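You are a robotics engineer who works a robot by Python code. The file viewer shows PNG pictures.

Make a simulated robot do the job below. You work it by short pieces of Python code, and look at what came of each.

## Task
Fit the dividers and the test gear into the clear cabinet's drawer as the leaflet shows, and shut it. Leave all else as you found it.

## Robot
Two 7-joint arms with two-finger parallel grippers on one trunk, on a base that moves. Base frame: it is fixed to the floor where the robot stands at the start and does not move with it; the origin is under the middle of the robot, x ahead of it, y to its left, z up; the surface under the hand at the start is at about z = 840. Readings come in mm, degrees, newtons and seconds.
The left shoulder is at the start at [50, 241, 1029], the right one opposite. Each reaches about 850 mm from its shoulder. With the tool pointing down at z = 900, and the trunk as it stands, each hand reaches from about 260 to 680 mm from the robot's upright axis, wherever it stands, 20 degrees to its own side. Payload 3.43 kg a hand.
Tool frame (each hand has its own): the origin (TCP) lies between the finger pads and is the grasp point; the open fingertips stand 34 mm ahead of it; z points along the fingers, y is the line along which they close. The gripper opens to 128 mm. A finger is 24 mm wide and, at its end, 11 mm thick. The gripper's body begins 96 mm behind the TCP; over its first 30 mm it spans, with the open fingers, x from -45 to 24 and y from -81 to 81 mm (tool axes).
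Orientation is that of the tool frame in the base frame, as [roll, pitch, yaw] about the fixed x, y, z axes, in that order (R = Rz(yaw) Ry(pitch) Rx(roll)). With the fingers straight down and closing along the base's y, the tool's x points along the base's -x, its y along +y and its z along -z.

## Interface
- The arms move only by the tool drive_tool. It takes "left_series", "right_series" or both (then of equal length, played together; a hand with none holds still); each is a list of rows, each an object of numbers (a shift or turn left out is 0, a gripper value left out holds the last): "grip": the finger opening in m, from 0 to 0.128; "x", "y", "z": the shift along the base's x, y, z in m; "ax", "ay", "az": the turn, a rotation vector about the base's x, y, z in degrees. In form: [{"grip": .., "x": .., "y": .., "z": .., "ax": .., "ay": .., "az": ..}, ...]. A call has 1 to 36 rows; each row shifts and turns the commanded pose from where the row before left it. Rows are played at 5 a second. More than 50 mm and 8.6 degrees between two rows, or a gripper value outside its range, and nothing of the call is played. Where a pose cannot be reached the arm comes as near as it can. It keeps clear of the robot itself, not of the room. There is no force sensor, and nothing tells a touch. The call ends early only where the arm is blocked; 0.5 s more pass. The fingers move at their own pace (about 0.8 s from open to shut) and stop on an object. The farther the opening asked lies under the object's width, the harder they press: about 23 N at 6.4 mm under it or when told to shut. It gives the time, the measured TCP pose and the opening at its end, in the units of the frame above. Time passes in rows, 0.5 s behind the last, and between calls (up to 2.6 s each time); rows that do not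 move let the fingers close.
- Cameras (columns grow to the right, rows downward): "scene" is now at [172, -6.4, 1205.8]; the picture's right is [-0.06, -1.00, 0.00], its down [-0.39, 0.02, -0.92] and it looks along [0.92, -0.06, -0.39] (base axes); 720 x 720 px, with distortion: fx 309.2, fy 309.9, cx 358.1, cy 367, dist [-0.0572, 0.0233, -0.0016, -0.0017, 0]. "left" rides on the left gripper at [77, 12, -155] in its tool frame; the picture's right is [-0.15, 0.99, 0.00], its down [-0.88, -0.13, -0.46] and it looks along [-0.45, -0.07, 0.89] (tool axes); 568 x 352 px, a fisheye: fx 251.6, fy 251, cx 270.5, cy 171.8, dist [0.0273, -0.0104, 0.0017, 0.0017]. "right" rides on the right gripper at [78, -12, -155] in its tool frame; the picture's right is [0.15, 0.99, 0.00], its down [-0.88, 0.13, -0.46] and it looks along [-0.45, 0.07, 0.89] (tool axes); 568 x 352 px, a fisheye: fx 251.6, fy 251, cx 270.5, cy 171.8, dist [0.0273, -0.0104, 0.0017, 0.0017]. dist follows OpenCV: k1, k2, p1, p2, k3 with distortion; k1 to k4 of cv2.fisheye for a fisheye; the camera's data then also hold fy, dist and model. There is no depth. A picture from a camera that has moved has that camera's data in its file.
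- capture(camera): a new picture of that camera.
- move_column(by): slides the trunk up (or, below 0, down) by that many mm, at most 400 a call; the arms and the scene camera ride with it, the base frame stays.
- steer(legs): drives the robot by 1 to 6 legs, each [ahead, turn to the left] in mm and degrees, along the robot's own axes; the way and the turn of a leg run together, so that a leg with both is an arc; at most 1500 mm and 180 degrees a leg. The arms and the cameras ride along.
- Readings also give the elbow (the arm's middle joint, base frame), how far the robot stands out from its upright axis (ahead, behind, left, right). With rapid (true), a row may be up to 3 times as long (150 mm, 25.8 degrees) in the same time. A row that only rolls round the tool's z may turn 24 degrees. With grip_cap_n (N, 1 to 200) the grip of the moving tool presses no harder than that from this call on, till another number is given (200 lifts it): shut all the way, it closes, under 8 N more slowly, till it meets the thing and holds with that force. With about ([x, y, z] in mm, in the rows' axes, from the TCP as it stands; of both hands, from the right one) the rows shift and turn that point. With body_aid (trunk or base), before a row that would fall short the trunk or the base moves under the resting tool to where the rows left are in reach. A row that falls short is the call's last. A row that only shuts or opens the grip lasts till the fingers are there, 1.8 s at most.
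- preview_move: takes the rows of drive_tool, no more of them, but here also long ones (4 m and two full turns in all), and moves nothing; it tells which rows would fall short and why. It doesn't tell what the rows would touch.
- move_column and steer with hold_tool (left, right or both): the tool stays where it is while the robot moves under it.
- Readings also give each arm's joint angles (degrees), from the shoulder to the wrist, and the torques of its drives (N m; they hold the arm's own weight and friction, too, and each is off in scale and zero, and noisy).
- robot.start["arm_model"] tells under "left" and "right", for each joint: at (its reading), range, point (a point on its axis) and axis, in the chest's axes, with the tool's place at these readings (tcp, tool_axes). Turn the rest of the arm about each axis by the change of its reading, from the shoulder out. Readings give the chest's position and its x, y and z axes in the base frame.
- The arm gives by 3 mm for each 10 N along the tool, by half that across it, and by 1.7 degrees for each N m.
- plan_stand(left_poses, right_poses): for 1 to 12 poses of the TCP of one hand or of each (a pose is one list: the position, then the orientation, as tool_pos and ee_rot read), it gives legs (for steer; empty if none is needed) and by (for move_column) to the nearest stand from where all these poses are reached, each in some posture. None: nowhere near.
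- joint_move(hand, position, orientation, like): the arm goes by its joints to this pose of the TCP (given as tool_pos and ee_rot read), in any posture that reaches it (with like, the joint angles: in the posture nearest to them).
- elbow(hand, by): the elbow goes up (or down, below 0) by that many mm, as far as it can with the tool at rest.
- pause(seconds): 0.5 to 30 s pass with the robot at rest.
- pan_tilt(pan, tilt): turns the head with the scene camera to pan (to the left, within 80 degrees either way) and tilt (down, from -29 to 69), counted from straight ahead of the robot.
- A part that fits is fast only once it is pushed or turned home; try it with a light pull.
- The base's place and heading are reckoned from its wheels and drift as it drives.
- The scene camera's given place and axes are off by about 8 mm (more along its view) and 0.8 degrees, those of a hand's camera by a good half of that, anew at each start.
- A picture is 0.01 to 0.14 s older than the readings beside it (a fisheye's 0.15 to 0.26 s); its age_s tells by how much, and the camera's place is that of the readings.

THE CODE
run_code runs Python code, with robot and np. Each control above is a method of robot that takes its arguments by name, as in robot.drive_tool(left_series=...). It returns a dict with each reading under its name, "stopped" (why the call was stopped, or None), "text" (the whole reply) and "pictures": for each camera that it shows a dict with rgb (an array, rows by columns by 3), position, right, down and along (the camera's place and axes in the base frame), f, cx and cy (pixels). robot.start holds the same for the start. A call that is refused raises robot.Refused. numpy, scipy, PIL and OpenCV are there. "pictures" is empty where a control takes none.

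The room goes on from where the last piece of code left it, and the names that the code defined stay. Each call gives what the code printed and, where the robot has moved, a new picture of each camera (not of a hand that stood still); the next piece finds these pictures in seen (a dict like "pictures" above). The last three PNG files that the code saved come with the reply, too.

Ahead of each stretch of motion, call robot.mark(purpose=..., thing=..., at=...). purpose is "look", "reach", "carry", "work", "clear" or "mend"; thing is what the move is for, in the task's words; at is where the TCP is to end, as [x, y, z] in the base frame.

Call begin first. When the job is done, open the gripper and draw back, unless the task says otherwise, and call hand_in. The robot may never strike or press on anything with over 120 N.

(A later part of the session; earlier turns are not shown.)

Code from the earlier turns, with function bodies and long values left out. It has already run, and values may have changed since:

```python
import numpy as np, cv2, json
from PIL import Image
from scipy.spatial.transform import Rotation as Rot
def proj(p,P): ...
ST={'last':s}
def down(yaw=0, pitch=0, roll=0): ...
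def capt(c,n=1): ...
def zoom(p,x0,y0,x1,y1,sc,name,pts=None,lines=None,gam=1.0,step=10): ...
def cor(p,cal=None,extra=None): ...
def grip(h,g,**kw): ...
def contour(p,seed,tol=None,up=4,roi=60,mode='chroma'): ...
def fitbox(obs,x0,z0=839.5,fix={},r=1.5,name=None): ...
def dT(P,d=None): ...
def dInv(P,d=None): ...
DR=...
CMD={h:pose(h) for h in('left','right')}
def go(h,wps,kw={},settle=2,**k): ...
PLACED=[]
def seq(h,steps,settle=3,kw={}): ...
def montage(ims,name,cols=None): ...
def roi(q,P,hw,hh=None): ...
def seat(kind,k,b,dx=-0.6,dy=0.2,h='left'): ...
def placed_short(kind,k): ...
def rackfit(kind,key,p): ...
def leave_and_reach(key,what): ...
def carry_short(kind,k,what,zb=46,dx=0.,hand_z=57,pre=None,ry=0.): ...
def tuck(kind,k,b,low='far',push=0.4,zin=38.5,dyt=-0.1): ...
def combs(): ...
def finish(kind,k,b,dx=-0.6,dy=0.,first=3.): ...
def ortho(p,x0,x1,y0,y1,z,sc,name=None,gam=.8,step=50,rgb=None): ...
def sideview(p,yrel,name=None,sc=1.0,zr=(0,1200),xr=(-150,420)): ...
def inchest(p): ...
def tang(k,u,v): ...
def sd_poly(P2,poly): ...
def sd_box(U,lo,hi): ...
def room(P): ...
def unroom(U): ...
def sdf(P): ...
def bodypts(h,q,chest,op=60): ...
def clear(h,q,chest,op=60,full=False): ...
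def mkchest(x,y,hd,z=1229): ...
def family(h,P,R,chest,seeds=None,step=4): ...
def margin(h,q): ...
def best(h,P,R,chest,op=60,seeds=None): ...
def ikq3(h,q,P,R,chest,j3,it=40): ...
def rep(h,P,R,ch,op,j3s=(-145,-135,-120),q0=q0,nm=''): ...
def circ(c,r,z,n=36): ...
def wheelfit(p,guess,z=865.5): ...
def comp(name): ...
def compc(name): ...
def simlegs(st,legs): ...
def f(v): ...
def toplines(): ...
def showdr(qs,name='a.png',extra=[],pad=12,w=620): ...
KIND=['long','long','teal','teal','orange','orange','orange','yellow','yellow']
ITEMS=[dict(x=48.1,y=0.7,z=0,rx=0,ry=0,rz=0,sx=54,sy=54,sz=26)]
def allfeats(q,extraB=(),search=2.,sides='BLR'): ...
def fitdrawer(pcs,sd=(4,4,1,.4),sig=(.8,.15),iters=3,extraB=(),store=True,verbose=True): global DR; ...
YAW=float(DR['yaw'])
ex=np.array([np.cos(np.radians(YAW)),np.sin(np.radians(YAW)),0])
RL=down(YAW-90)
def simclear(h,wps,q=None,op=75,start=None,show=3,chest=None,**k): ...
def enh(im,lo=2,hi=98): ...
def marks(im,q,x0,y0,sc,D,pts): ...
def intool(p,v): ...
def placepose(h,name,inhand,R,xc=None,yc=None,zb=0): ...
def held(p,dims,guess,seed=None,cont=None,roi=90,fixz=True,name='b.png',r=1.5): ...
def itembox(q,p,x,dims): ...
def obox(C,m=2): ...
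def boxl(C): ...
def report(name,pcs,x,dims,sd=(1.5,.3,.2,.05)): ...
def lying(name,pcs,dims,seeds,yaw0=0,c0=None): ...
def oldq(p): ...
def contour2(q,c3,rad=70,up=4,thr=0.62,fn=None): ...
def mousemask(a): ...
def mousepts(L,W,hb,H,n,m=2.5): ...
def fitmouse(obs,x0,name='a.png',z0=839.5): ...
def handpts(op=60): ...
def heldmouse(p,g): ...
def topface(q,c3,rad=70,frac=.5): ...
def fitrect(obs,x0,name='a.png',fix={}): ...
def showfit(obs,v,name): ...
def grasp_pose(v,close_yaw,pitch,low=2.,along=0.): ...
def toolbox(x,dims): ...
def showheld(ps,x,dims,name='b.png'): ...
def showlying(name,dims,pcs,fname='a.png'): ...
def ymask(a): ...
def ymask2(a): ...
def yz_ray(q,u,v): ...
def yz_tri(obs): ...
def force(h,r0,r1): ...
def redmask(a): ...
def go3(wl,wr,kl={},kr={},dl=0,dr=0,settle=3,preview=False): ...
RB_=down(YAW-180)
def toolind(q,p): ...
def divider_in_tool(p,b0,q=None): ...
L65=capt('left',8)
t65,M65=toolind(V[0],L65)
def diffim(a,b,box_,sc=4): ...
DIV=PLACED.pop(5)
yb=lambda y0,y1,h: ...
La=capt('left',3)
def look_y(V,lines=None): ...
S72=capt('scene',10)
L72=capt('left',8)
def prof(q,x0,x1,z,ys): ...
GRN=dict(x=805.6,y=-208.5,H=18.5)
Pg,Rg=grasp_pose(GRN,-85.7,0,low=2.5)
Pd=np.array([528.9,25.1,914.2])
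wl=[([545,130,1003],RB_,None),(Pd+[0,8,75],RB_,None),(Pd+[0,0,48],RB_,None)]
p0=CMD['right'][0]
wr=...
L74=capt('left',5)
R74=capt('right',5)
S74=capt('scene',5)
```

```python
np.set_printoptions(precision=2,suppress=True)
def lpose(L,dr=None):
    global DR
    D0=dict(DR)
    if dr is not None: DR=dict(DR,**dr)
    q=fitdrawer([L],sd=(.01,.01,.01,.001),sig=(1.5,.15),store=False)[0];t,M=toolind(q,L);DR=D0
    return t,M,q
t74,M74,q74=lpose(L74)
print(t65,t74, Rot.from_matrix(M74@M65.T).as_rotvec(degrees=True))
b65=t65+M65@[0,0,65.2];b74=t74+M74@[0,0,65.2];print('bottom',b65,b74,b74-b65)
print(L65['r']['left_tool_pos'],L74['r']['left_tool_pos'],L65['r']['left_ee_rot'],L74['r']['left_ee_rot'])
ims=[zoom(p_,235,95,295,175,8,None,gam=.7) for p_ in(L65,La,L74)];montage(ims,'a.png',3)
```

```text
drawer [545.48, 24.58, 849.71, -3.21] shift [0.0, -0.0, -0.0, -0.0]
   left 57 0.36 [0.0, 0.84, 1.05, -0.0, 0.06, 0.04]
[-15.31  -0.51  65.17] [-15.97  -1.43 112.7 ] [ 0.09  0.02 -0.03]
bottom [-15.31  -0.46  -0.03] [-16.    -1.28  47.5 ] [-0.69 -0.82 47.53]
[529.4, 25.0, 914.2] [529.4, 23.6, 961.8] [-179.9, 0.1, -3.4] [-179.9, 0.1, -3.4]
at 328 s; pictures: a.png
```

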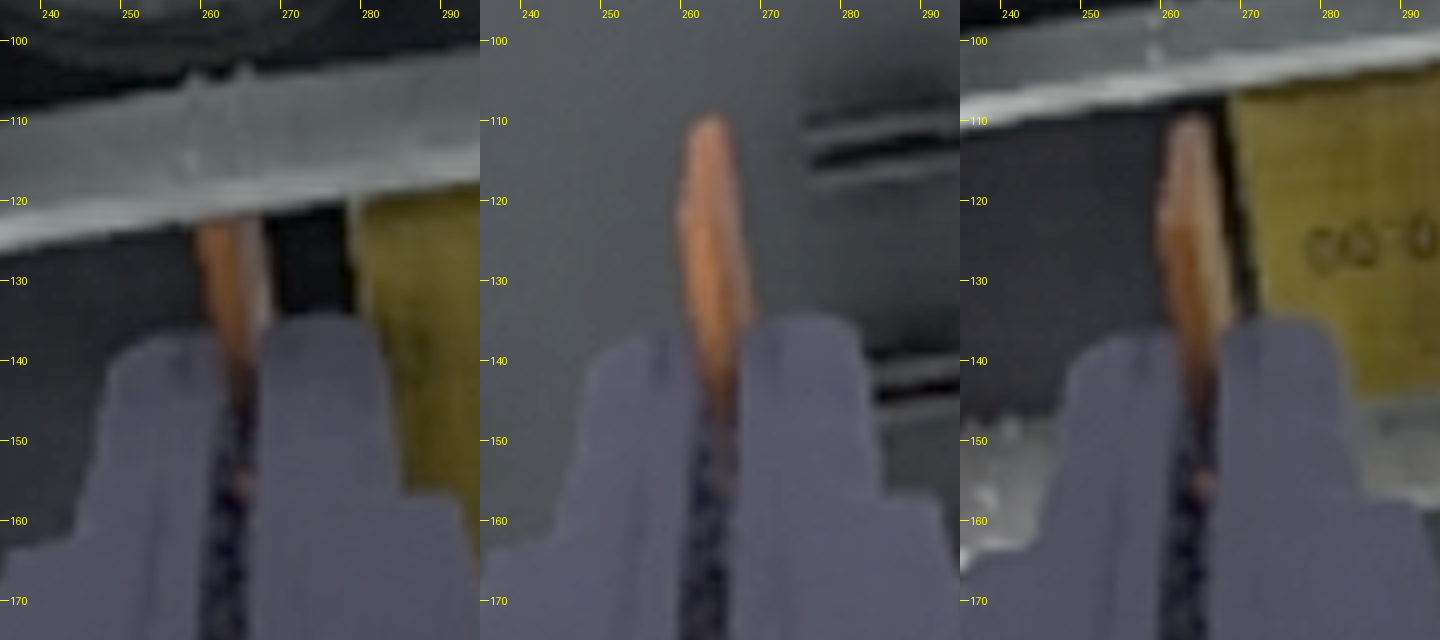

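```python
piv=CMD['left'][0]+25.0*ex-[0,0,65.2]
robot.mark(purpose='mend',thing='orange divider',at=[float(v) for v in Pd])
r=seq('left',[([-0.2,1.0,-4.5],[0,6,0],piv,2),([0,0,-4.5],[0,0,0],None,2),([1.6,0,0],[0,0,0],None,1),([-0.4,0,-1.2],[0,-6,0],None,3)],settle=2)
L75=capt('left',5);S75=capt('scene',4)
V=fitdrawer([L75,S75],sd=(1.5,.3,.2,.05),sig=(1.,.15))
t75,M75,q75=lpose(L75);print('bottom',t75+M75@[0,0,65.2],Rot.from_matrix(M75@M65.T).as_rotvec(degrees=True),force('left',L74['r'],L75['r']))
ims=[zoom(p_,235,90,295,170,8,None,gam=.7) for p_ in(L65,L74,L75)];montage(ims,'a.png',3)
```

```text
left cmd [529.95  26.04 952.  ] read-cmd [-0.55 -1.34  0.8 ] [-0.09, 0.11, -0.07] open 2.0 elbow [602.1, 306.1, 1268.7] t 329.9
drawer [544.93, 24.65, 849.66, -3.21] shift [-0.55, 0.03, -0.05, -0.01]
   left 57 0.34 [0.45, -0.55, 1.29, -0.02, 0.04, 0.06]
   scene 37 0.37 [-0.22, 0.19, -0.05, 0.04, 0.1, 0.0]
drawer [544.93, 24.65, 849.66, -3.21] shift [-0.0, 0.0, -0.0, -0.0]
   left 57 0.28 [0.47, -0.61, 1.34, -0.01, 0.04, 0.05]
bottom [-15.58  -0.13  37.5 ] [-0.08  0.1   0.  ] [ 0.8 -0.4 -0.9]
at 330 s; pictures: scene, left, a.png
```

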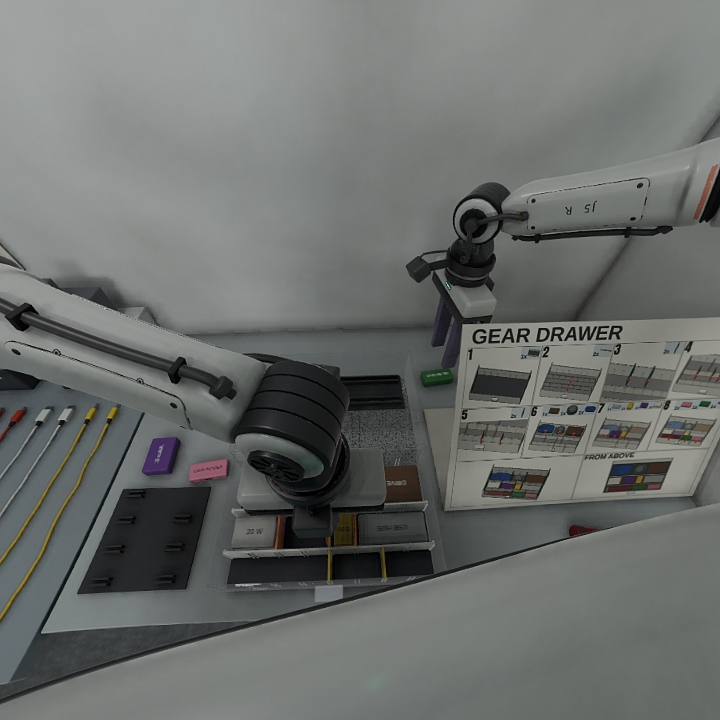

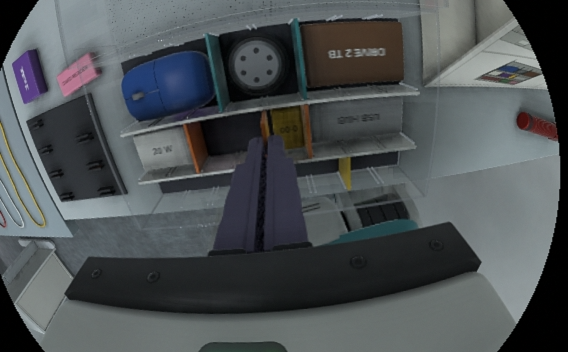

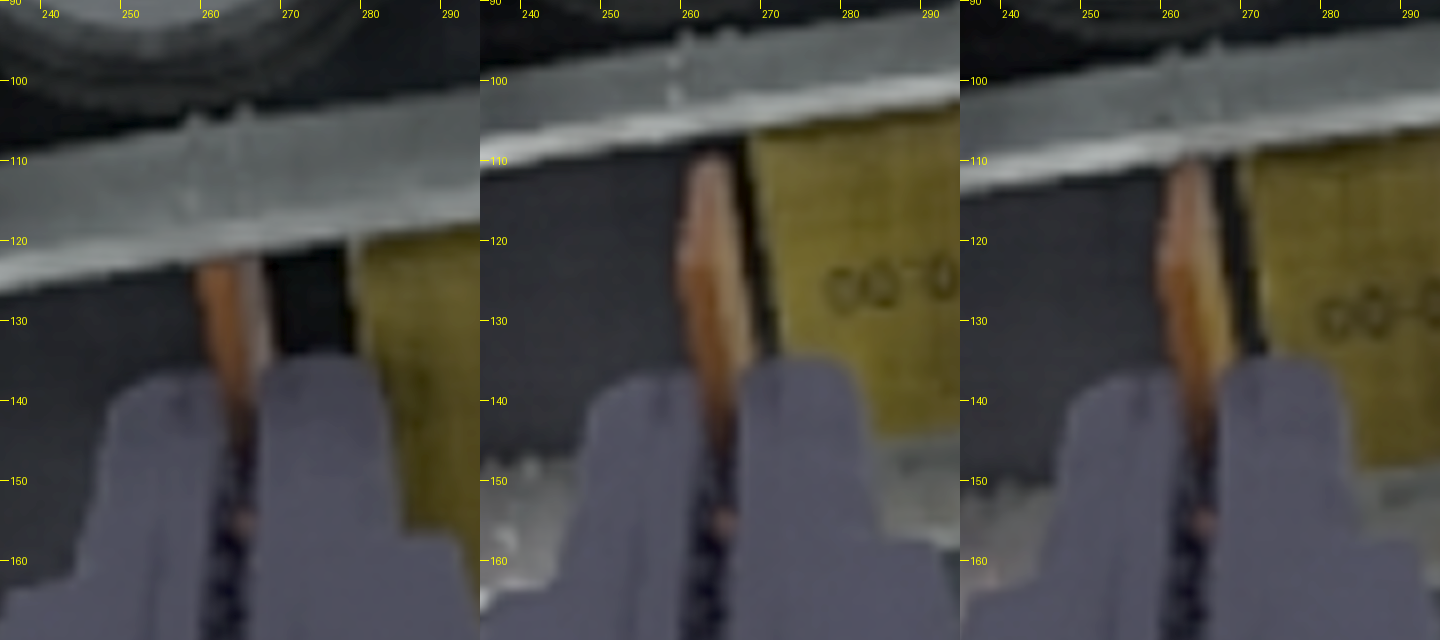

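```python
r=seq('left',[([0,-0.25,-6],[0,0,0],None,3)],settle=1)
L76=capt('left',5);S76=capt('scene',3)
t76,M76,q76=lpose(L76);print('bottom',t76+M76@[0,0,65.2],Rot.from_matrix(M76@M65.T).as_rotvec(degrees=True),force('left',L75['r'],L76['r']))
ims=[zoom(p_,235,90,295,170,8,None,gam=.7) for p_ in(L65,L75,L76)];montage(ims,'a.png',3)
```

```text
left cmd [529.94  25.79 946.  ] read-cmd [ 1.16 -1.59  2.9 ] [0.1, -0.01, 0.03] open 2.0 elbow [601.6, 305.0, 1270.8] t 331.0
drawer [544.93, 24.65, 849.66, -3.21] shift [-0.0, -0.0, -0.0, -0.0]
   left 54 0.26 [0.28, 0.62, 1.4, -0.01, 0.05, 0.04]
bottom [-15.69  -0.15  35.45] [0.08 0.06 0.04] [-1.2  1.9 11.6]
at 331 s; pictures: scene, a.png
```

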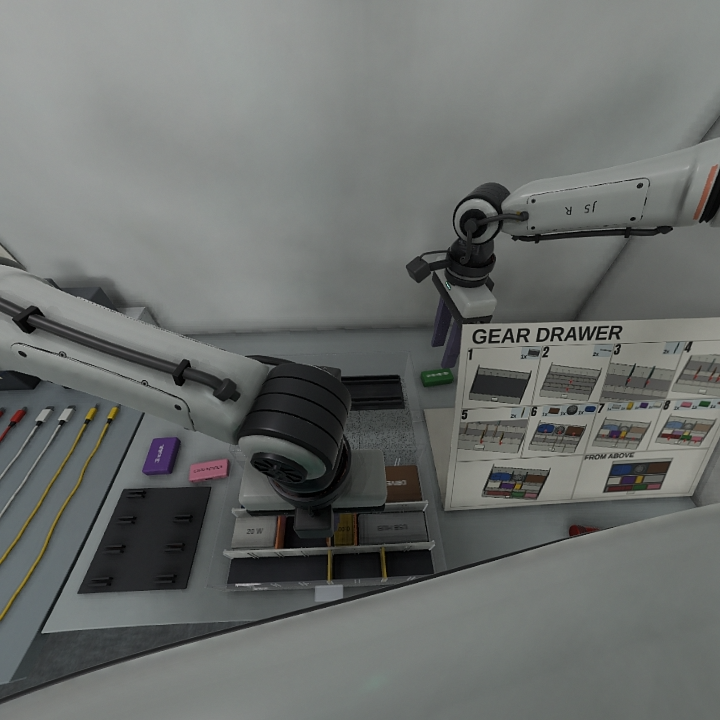

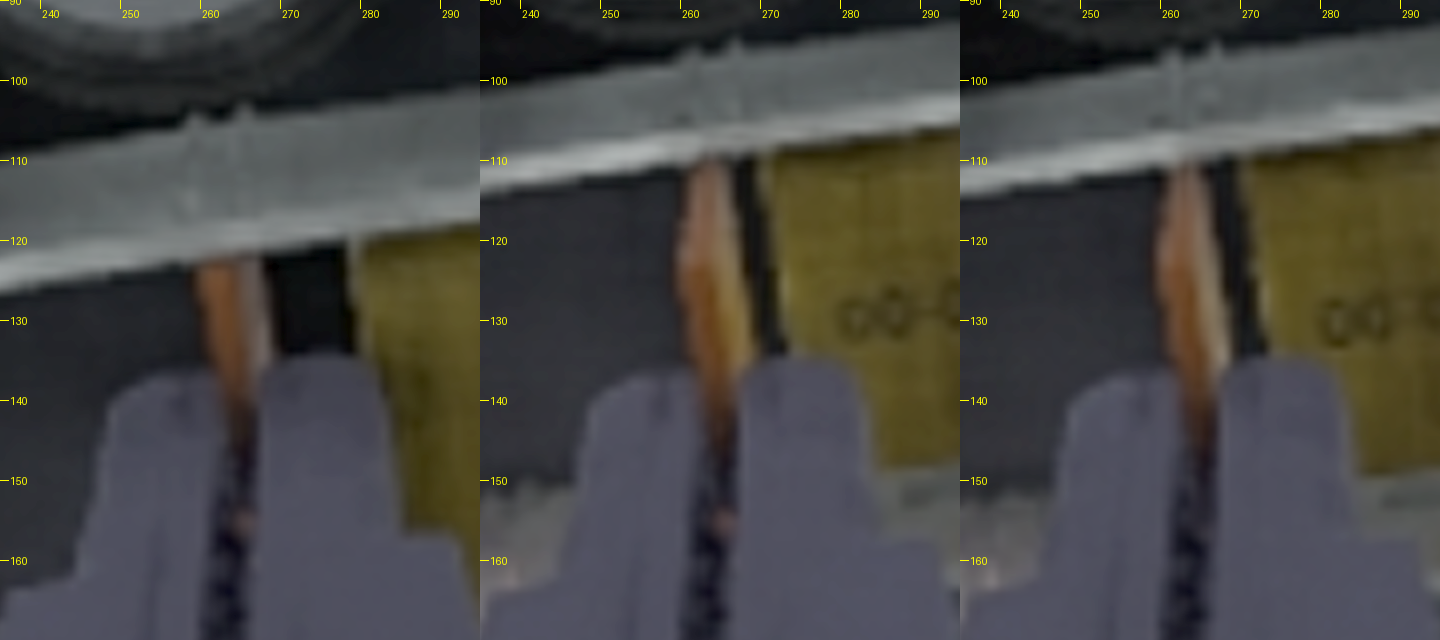

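```python
r=seq('left',[([0,0,2.2],[0,0,0],None,1),([0,-1.4,0],[0,0,0],None,5)],settle=1)
L77=capt('left',5);S77=capt('scene',3)
t77,M77,q77=lpose(L77);print('bottom',t77+M77@[0,0,65.2],Rot.from_matrix(M77@M65.T).as_rotvec(degrees=True),force('left',L75['r'],L77['r']))
ims=[zoom(p_,245,90,285,140,12,None,gam=.7) for p_ in(L65,L76,L77)];montage(ims,'a.png',3)
```

```text
left cmd [529.86  24.4  948.2 ] read-cmd [ 1.24 -0.4   0.7 ] [0.2, -0.01, 0.03] open 2.0 elbow [604.9, 304.9, 1268.6] t 332.5
drawer [544.93, 24.65, 849.66, -3.21] shift [-0.0, -0.0, -0.0, -0.0]
   left 54 0.26 [0.32, 0.63, 1.42, -0.01, 0.07, 0.04]
bottom [-15.66  -0.31  35.51] [0.12 0.09 0.07] [-0.6  2.2  6. ]
at 333 s; pictures: scene, a.png
```

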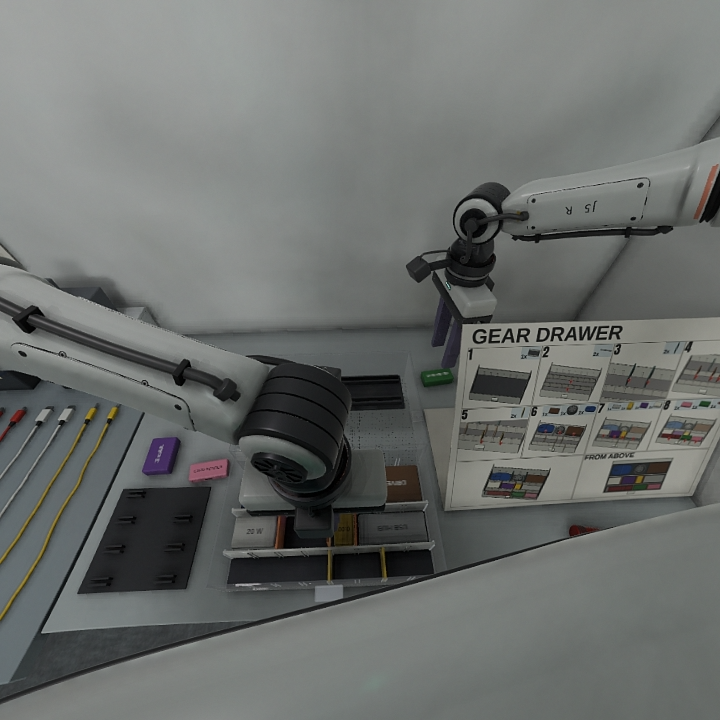

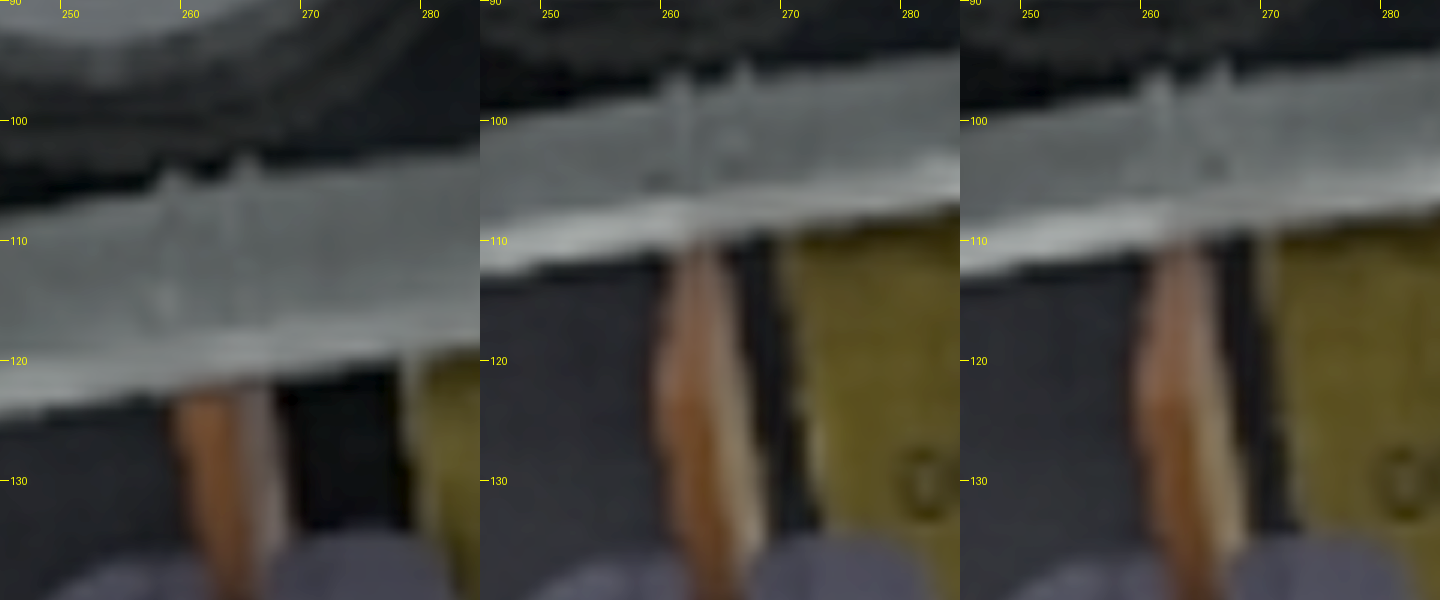

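```python
r=seq('left',[([0,0,0.7],[0,0,0],None,1),([0,-1.2,0],[0,0,0],None,4)],settle=1)
L78=capt('left',5);S78=capt('scene',3)
t78,M78,q78=lpose(L78);print('bottom',t78+M78@[0,0,65.2],Rot.from_matrix(M78@M65.T).as_rotvec(degrees=True),force('left',L75['r'],L78['r']))
ims=[zoom(p_,245,90,285,140,12,None,gam=.7) for p_ in(L65,L77,L78)];montage(ims,'a.png',3)
```

```text
left cmd [529.79  23.2  948.9 ] read-cmd [ 0.41  0.   -0.7 ] [0.22, 0.29, 0.03] open 2.0 elbow [602.3, 303.3, 1267.3] t 333.8
drawer [544.93, 24.65, 849.66, -3.21] shift [-0.0, 0.0, -0.0, -0.0]
   left 54 0.27 [0.39, -0.22, 0.87, 0.02, 0.05, 0.1]
bottom [-15.22  -1.4   33.95] [0.24 0.35 0.05] [-1.3  2.9  1.4]
at 334 s; pictures: scene, a.png
```

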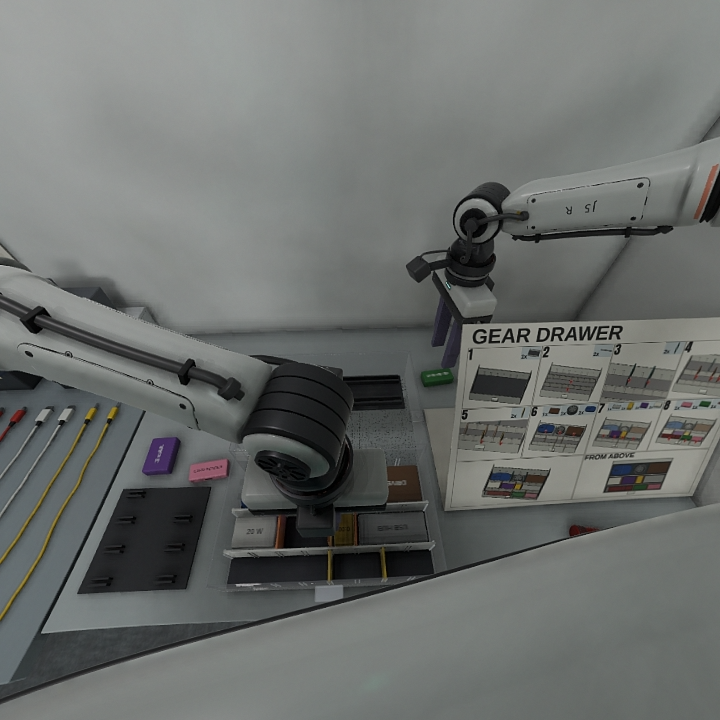

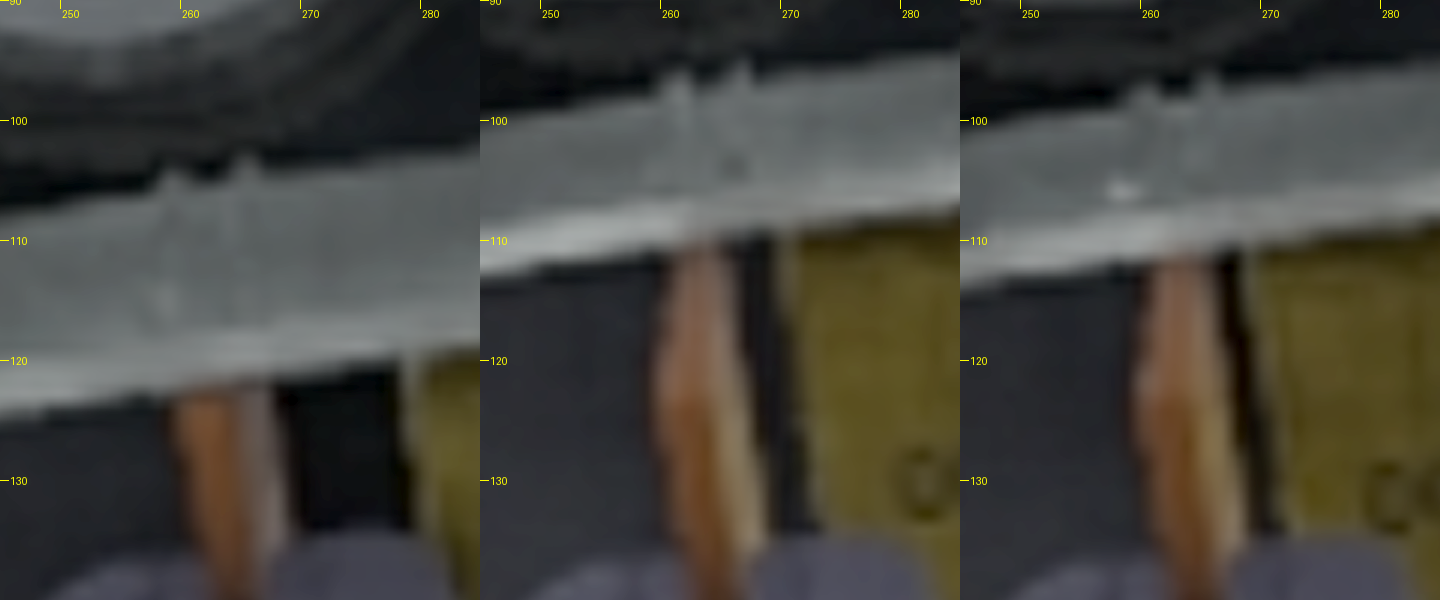

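```python
r=seq('left',[([0,0.6,-5],[0,0,0],None,2)],settle=0)
f=force('left',L75['r'],r);print(f)
if f[2]<6:
    r=seq('left',[([-0.2,0.5,-26],[0,0,0],None,5),([0,0,-5.2],[0,0,0],None,2)],settle=1)
L79=capt('left',5);S79=capt('scene',3)
t79,M79,q79=lpose(L79);print('bottom',t79+M79@[0,0,65.2],Rot.from_matrix(M79@M65.T).as_rotvec(degrees=True),force('left',L75['r'],L79['r']),force('left',L65['r'],L79['r']))
ims=[zoom(p_,235,90,295,170,8,None,gam=.7) for p_ in(L65,L78,L79)];montage(ims,'a.png',3)
```

```text
left cmd [529.83  23.8  943.9 ] read-cmd [ 0.97 -1.7  -0.3 ] [0.01, 0.1, -0.07] open 2.0 elbow [601.7, 302.8, 1270.7] t 334.5
[-0.8  2.3  1.9]
left cmd [529.66  24.31 912.7 ] read-cmd [ 0.84 -0.31  1.5 ] [-0.0, 0.0, -0.07] open 2.0 elbow [604.5, 295.3, 1250.8] t 336.4
drawer [544.93, 24.65, 849.66, -3.21] shift [-0.0, -0.0, -0.0, -0.0]
   left 50 0.28 [0.2, 0.47, 2.0, 0.04, 0.1, 0.08]
bottom [-15.03  -1.1    0.12] [-0.01  0.13  0.04] [-0.6  1.2  3.9] [-0.1  0.8  3.5]
at 336 s; pictures: scene, left, a.png
```

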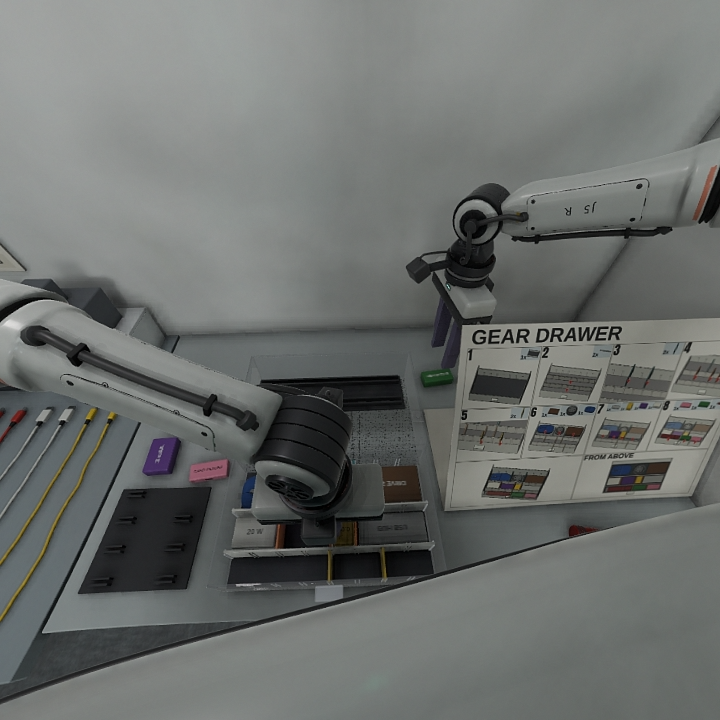

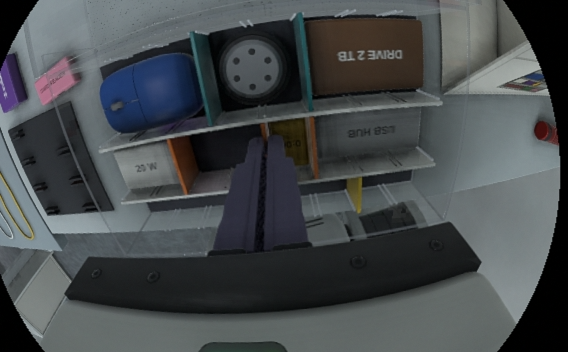

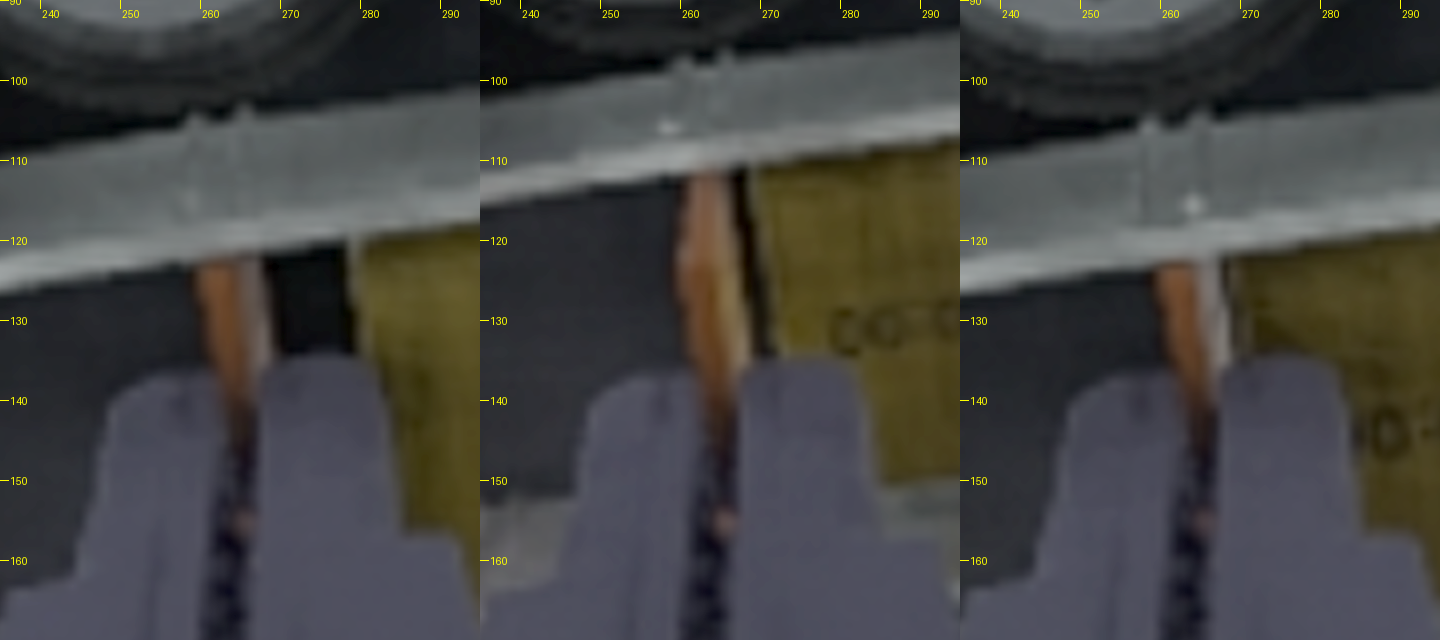

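```python
V=fitdrawer([L72,S72],sd=(1,.3,.2,.05),store=False,verbose=False);qL,qS=V
def obsof(qs,c3,roi=45,tol=None):
    return [(q,contour(q,proj(q,c3)[0],roi=roi,tol=tol)) for q in qs]
oP=obsof([qL,qS],np.array([660,335,857.]))
PUR=fitbox(oP,[678,324,90,62.5,44,18],name='a.png')
PUR2=fitbox(oP,[678,324,90,62.5,44,18],fix=dict(H=18))
oK=obsof([qL,qS],np.array([652,250,854.]))
PNK=fitbox(oK,[645,233,5,63,26,15],name='b.png')
oG=obsof([cor(R74),qS],np.array([812,-190,857.]))
GRN=fitbox(oG,[805,-208,4,61.6,28,18.5],name='c.png')
```

```text
{'x': 680.0, 'y': 322.0, 'yaw': 89.7, 'L': 63.9, 'W': 44.5, 'H': 16.6, 'z0': 839.5} med res 0.24
{'x': 679.7, 'y': 321.8, 'yaw': 89.7, 'L': 63.4, 'W': 44.0, 'H': 18.0, 'z0': 839.5} med res 0.29
{'x': 646.3, 'y': 231.4, 'yaw': 5.3, 'L': 64.1, 'W': 30.5, 'H': 13.0, 'z0': 839.5} med res 0.14
{'x': 805.6, 'y': -210.6, 'yaw': 4.3, 'L': 62.2, 'W': 29.4, 'H': 18.1, 'z0': 839.5} med res 0.12
at 336 s; pictures: a.png, b.png, c.png
```

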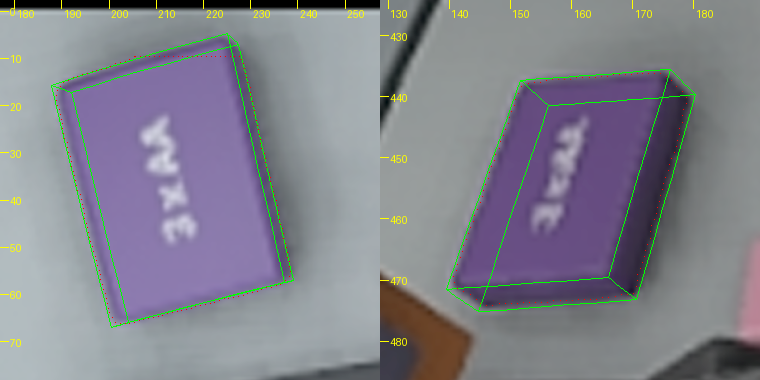

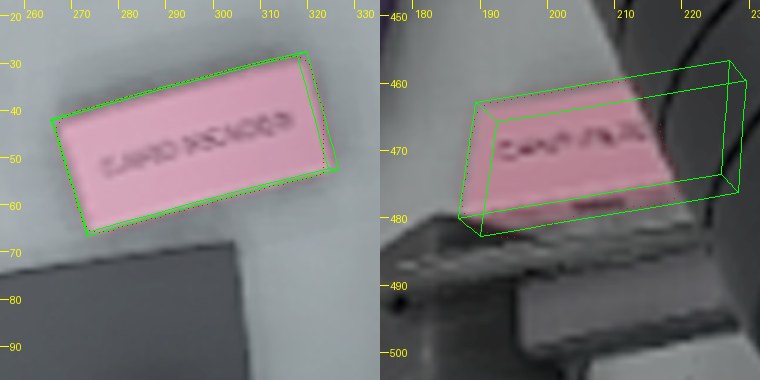

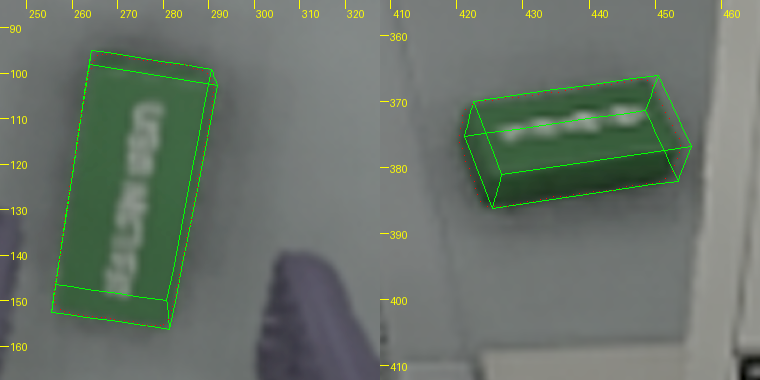

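```python
def longrows(h,wps):
    p,R=CMD[h];rows=[]
    for P,R1 in wps:
        d=(np.array(P,float)-p)/1000;w=(R1*R.inv()).as_rotvec(degrees=True);p=np.array(P,float);R=R1
        rows.append(dict(x=float(d[0]),y=float(d[1]),z=float(d[2]),ax=float(w[0]),ay=float(w[1]),az=float(w[2])))
    return rows
def pv(wl,wr):
    a=longrows('left',wl);b=longrows('right',wr);n=max(len(a),len(b));a+=[dict(x=0.)]*(n-len(a));b+=[dict(x=0.)]*(n-len(b))
    print(robot.preview_move(left_series=a,right_series=b)['text'][:900])
Lpark=[([530,25,1000],RB_),([660,300,1000],RB_)]
RgE=down(-175.7)
for pit in(0,8,15):
    Rp=down(YAW-180,pit);tip=dT([-64,-36.3,43])[0];Pp=tip-34*Rp.apply([0,0,1])
    wr=[([806,-208,960],down(-130)),([805.6,-210.6,950],RgE),([805.6,-210.6,876],RgE),([805.6,-210.6,1000],RgE),([790,-20,1010],RgE),(Pp+[0,0,70],Rp),(Pp,Rp)]
    print('pitch',pit,Pp);pv(Lpark,wr)
    q=simclear('right',[(a,b,None) for a,b in wr],show=0,op=80);print(np.round(q))
```

```text
pitch 0 [479.    -8.01 926.66]
every row is in reach
32 rows, err 0.0 {'h:bwall': (52, 'cam', 12), 'a:leaflet': (44, 'fore', 13), 'h:leaflet': (18, 'body', 5), 'h:cab': (9, 'finger', 13)}
[ 128.   -9. -127.  136.  -88.   36.  141.]
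pitch 8 [483.72  -8.28 926.33]
every row is in reach
32 rows, err 0.0 {'h:bwall': (52, 'cam', 12), 'a:leaflet': (44, 'fore', 13), 'h:leaflet': (18, 'body', 5), 'h:cab': (9, 'finger', 13)}
[ 122.   -1. -128.  132.  -77.   37.  123.]
pitch 15 [487.78  -8.51 925.5 ]
every row is in reach
32 rows, err 0.0 {'h:bwall': (52, 'cam', 12), 'a:leaflet': (45, 'fore', 13), 'h:leaflet': (18, 'body', 5), 'h:cab': (9, 'finger', 13)}
[ 116.    6. -128.  128.  -69.   41.  109.]
at 336 s; pictures: scene
```

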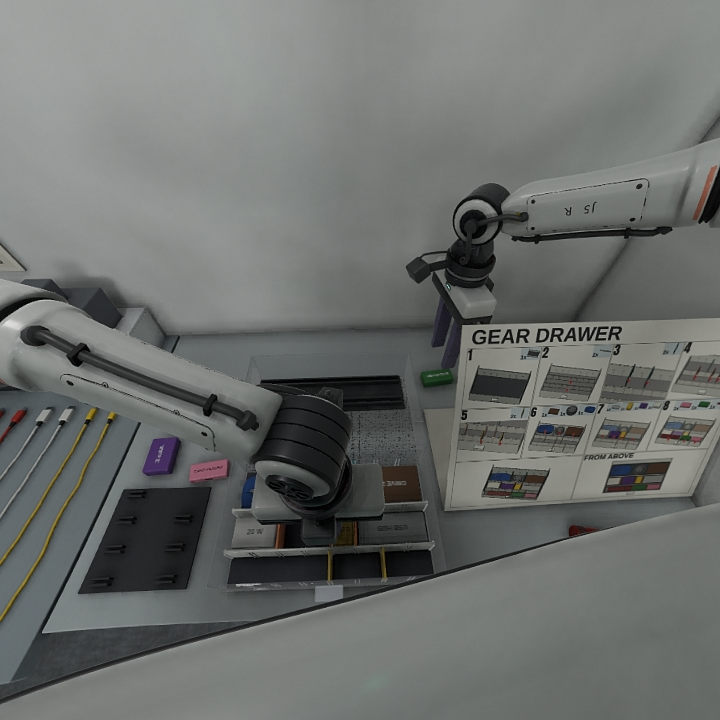

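```python
Rpark=[([810,-150,1010],Rg),([810,-150,1010],Rg)]
RkE=down(5.3-180)
for pit in(0,10):
    Rp=down(YAW-180,pit);tip=dT([-64,-109.5,67])[0];Pp=tip-34*Rp.apply([0,0,1])
    wl=[([530,25,1000],RB_),([646,231,1000],RkE),([646,231,876],RkE),([646,231,1000],RkE),(Pp+[0,0,45],Rp),(Pp,Rp)]
    print('LEFT pitch',pit,Pp);pv(wl,Rpark)
    q=simclear('left',[(a,b,None) for a,b in wl],show=0,op=80);print(np.round(q))
    wr=[([806,-208,1000],down(-130)),([790,-20,1010],RgE),([646,231,1000],RkE),([646,231,876],RkE),([646,231,1000],RkE),(Pp+[0,0,45],Rp),(Pp,Rp)]
    print('RIGHT');pv([([530,25,1000],RB_),([600,480,1100],RB_)],wr)
    q=simclear('right',[(a,b,None) for a,b in wr],show=0,op=80);print(np.round(q))
```

```text
LEFT pitch 0 [474.89 -81.1  950.66]
every row is in reach
25 rows, err 0.0 {'h:cab': (0, 'finger', 10)}
[ 100.  -16. -103.  112.   93.  -73.  -64.]
RIGHT
right hand would fall short: row 3, 4, 5, 6, 7 (row 3: the arm would meet the robot's body; short by 24.0 mm and 0.0 degrees; the last pose is in reach with the trunk moved by -300.0 mm; with body_aid the robot looks for a place from which the rows are in reach)
36 rows, err 24.7 {'a:leaflet': (-18, 'elbow', 33), 'h:leaflet': (20, 'body', 6), 'h:cab': (0, 'finger', 21)}
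[  56.   23.  -77.  142. -108.  115.  123.]
LEFT pitch 10 [480.79 -81.43 950.15]
every row is in reach
25 rows, err 0.0 {'h:cab': (0, 'finger', 10)}
[  96.  -12. -102.  106.  102.  -73.  -75.]
RIGHT
right hand would fall short: row 3, 4, 5 (row 3: the arm would meet the robot's body; short by 24.0 mm and 0.0 degrees; another posture of the arm reaches the last pose; with body_aid the robot looks for a place from which the rows are in reach)
36 rows, err 1.4 {'a:leaflet': (13, 'elbow', 35), 'h:leaflet': (20, 'body', 6), 'h:cab': (0, 'finger', 21)}
[ 75.  35. -90. 144. -95.  90. 118.]
at 336 s; pictures: scene
```

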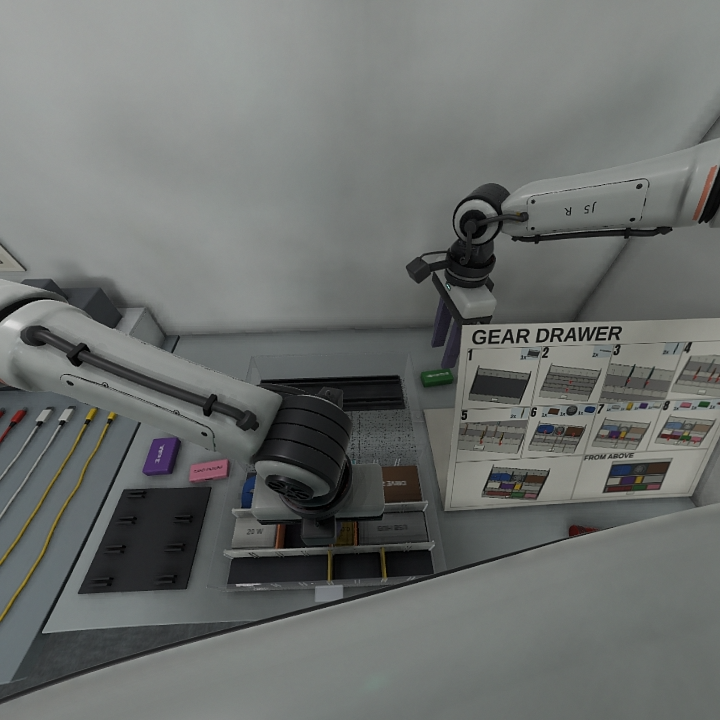

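```python
Vv=fitdrawer([S74],sd=(1,.3,.2,.05),store=False,verbose=False);qS74=Vv[0]
oK=obsof([qL,qS74],np.array([652,250,854.]))
PNK=fitbox(oK,[645,233,5,63,26,15],name='b.png')
ln=[(dT([[88,y,z],[170,y,z]]),c) for y,z,c in((153,76,(255,0,0)),(153,-10,(0,255,0)),(145,0,(0,255,255)))]+[(dT([[88,153,-10],[88,153,76],[88,100,76]]),(255,255,0))]
montage([zoom(qL,250,0,400,100,6,None,gam=.8),zoom(qL,250,0,400,100,6,None,gam=.8,lines=ln),zoom(qS74,170,410,290,490,7.5,None,gam=.8),zoom(qS74,170,410,290,490,7.5,None,gam=.8,lines=ln)],'a.png',2)
print(dInv([PNK['x'],PNK['y'],839.5]))
```

```text
{'x': 646.3, 'y': 231.8, 'yaw': 5.1, 'L': 63.0, 'W': 30.3, 'H': 13.5, 'z0': 839.5} med res 0.14
[[ 89.64 212.5  -10.16]]
at 336 s; pictures: b.png, a.png
```

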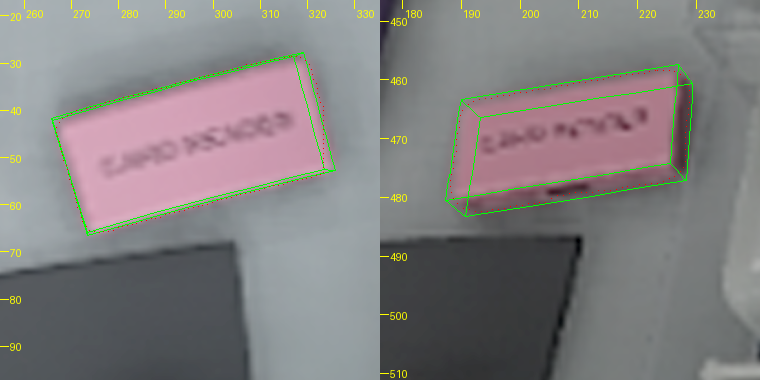

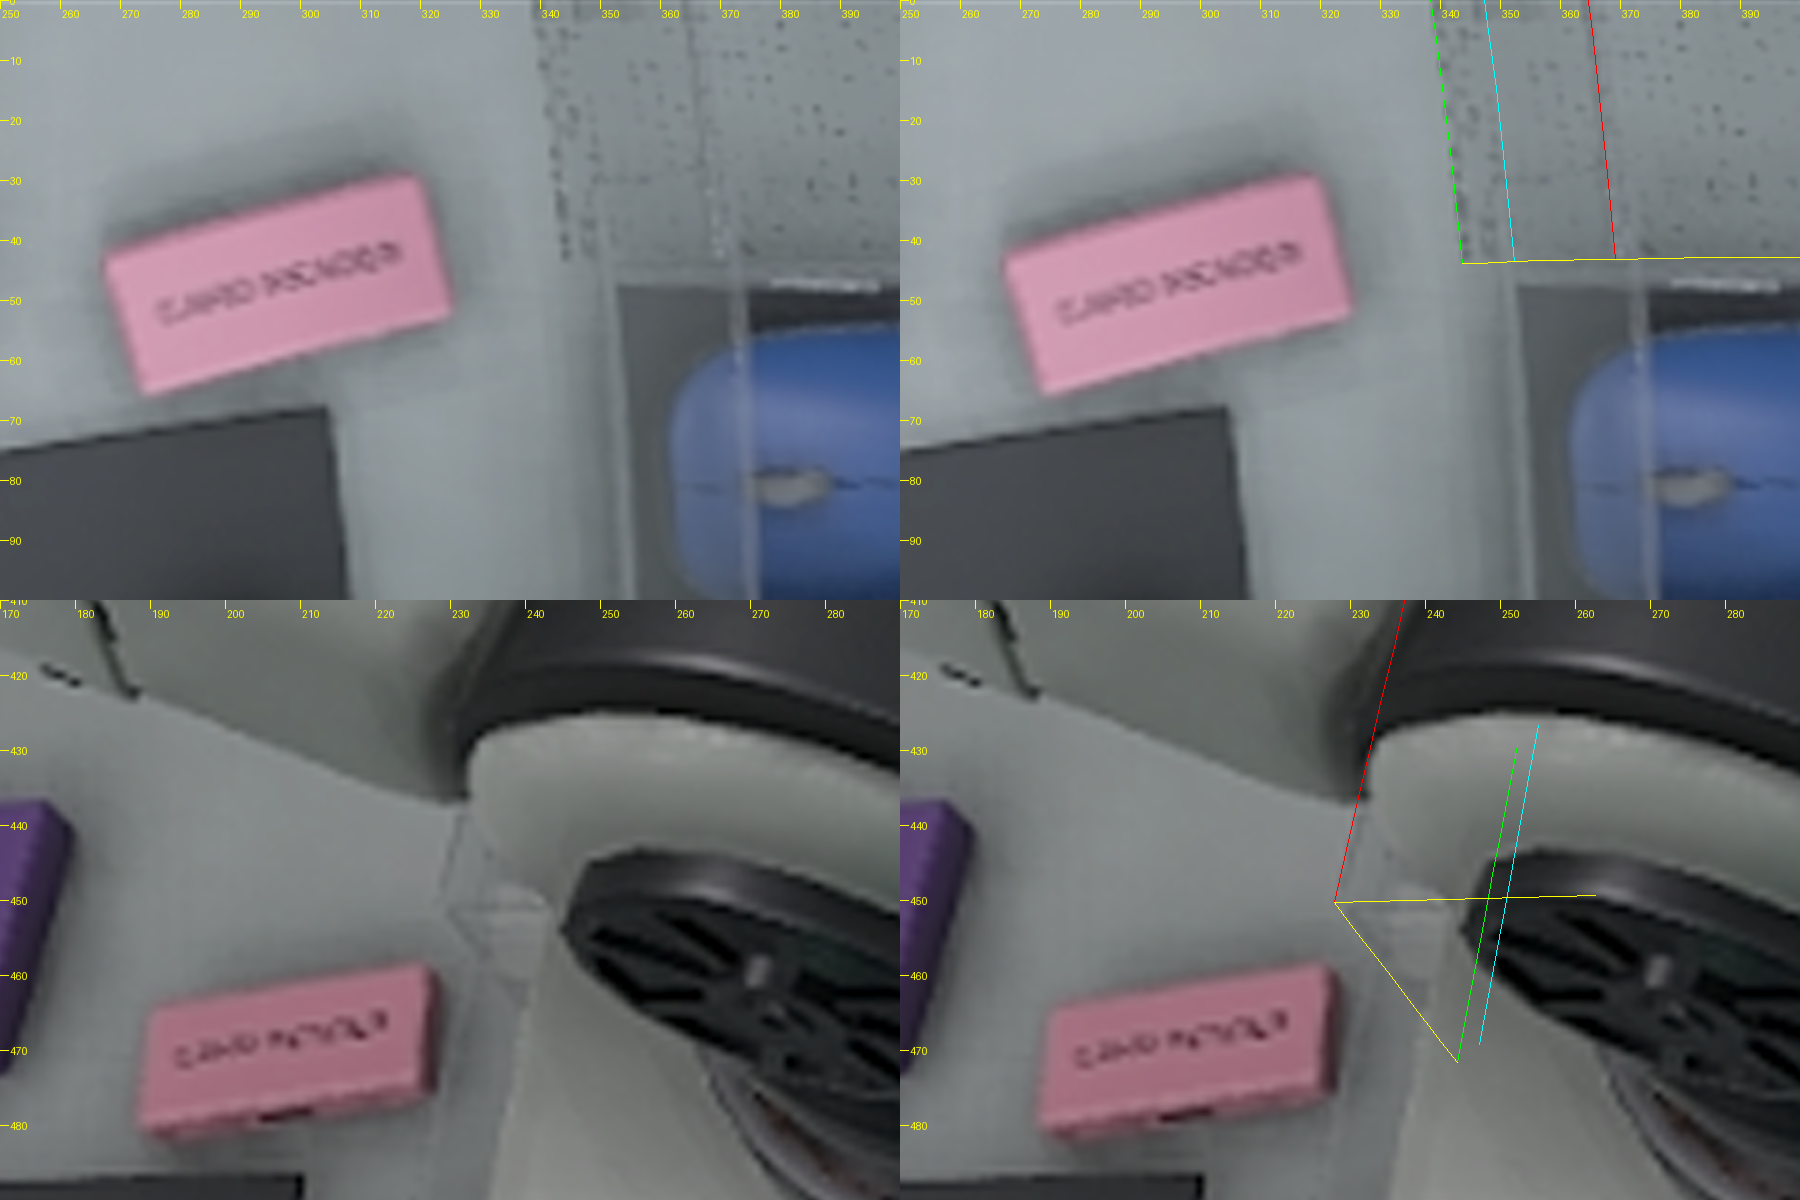

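```python
PLACED.insert(5,DIV);KIND.insert(5,'orange')
PUR=PUR2
Pp,Rp=grasp_pose(PUR,-180.3,0,low=2.5);print(Pp)
p0=CMD['left'][0]
wl=[(p0+[0,0,30],RB_,12),(p0+[5,25,68],RB_,12),([620,230,985],Rp,62),(Pp+[0,-3,70],Rp,62),(Pp+[0,0,40],Rp,62)]
q=simclear('left',wl,op=62,show=0)
robot.mark(purpose='clear',thing='orange divider',at=[float(v) for v in p0+[0,0,30]])
grip('left',12)
robot.mark(purpose='reach',thing='purple battery box',at=[float(v) for v in Pp])
go('left',wl)
L80=capt('left',5);S80=capt('scene',6)
V=fitdrawer([S80],sd=(1.5,.3,.2,.05),sig=(1.,.15));showdr(V,'a.png',w=1000)
qL80=cor(L80)
o=obsof([qL80],np.array([660,335,857.]),roi=70)
PUR=fitbox(o,[679.7,321.8,90,63,44,18],fix=dict(H=18),name='b.png')
```

```text
[679.67 321.77 876.  ]
12 rows, err 0.0 {'h:cab': (29, 'finger', 6)}
left opening 12.0 [530.3, 24.4, 911.5] None
left cmd [679.67 321.77 916.  ] read-cmd [ 1.23 -0.77 -0.1 ] [0.0, 0.1, -0.1] open 61.9 elbow [462.6, 506.2, 1241.3] t 340.3
drawer [544.99, 24.63, 849.66, -3.22] shift [0.07, -0.01, -0.0, -0.01]
   scene 87 0.65 [-0.02, 0.09, 0.09, 0.02, 0.14, 0.09]
{'x': 681.0, 'y': 321.2, 'yaw': 89.8, 'L': 62.9, 'W': 44.9, 'H': 18.0, 'z0': 839.5} med res 0.13
at 340 s; pictures: scene, left, a.png, b.png
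```

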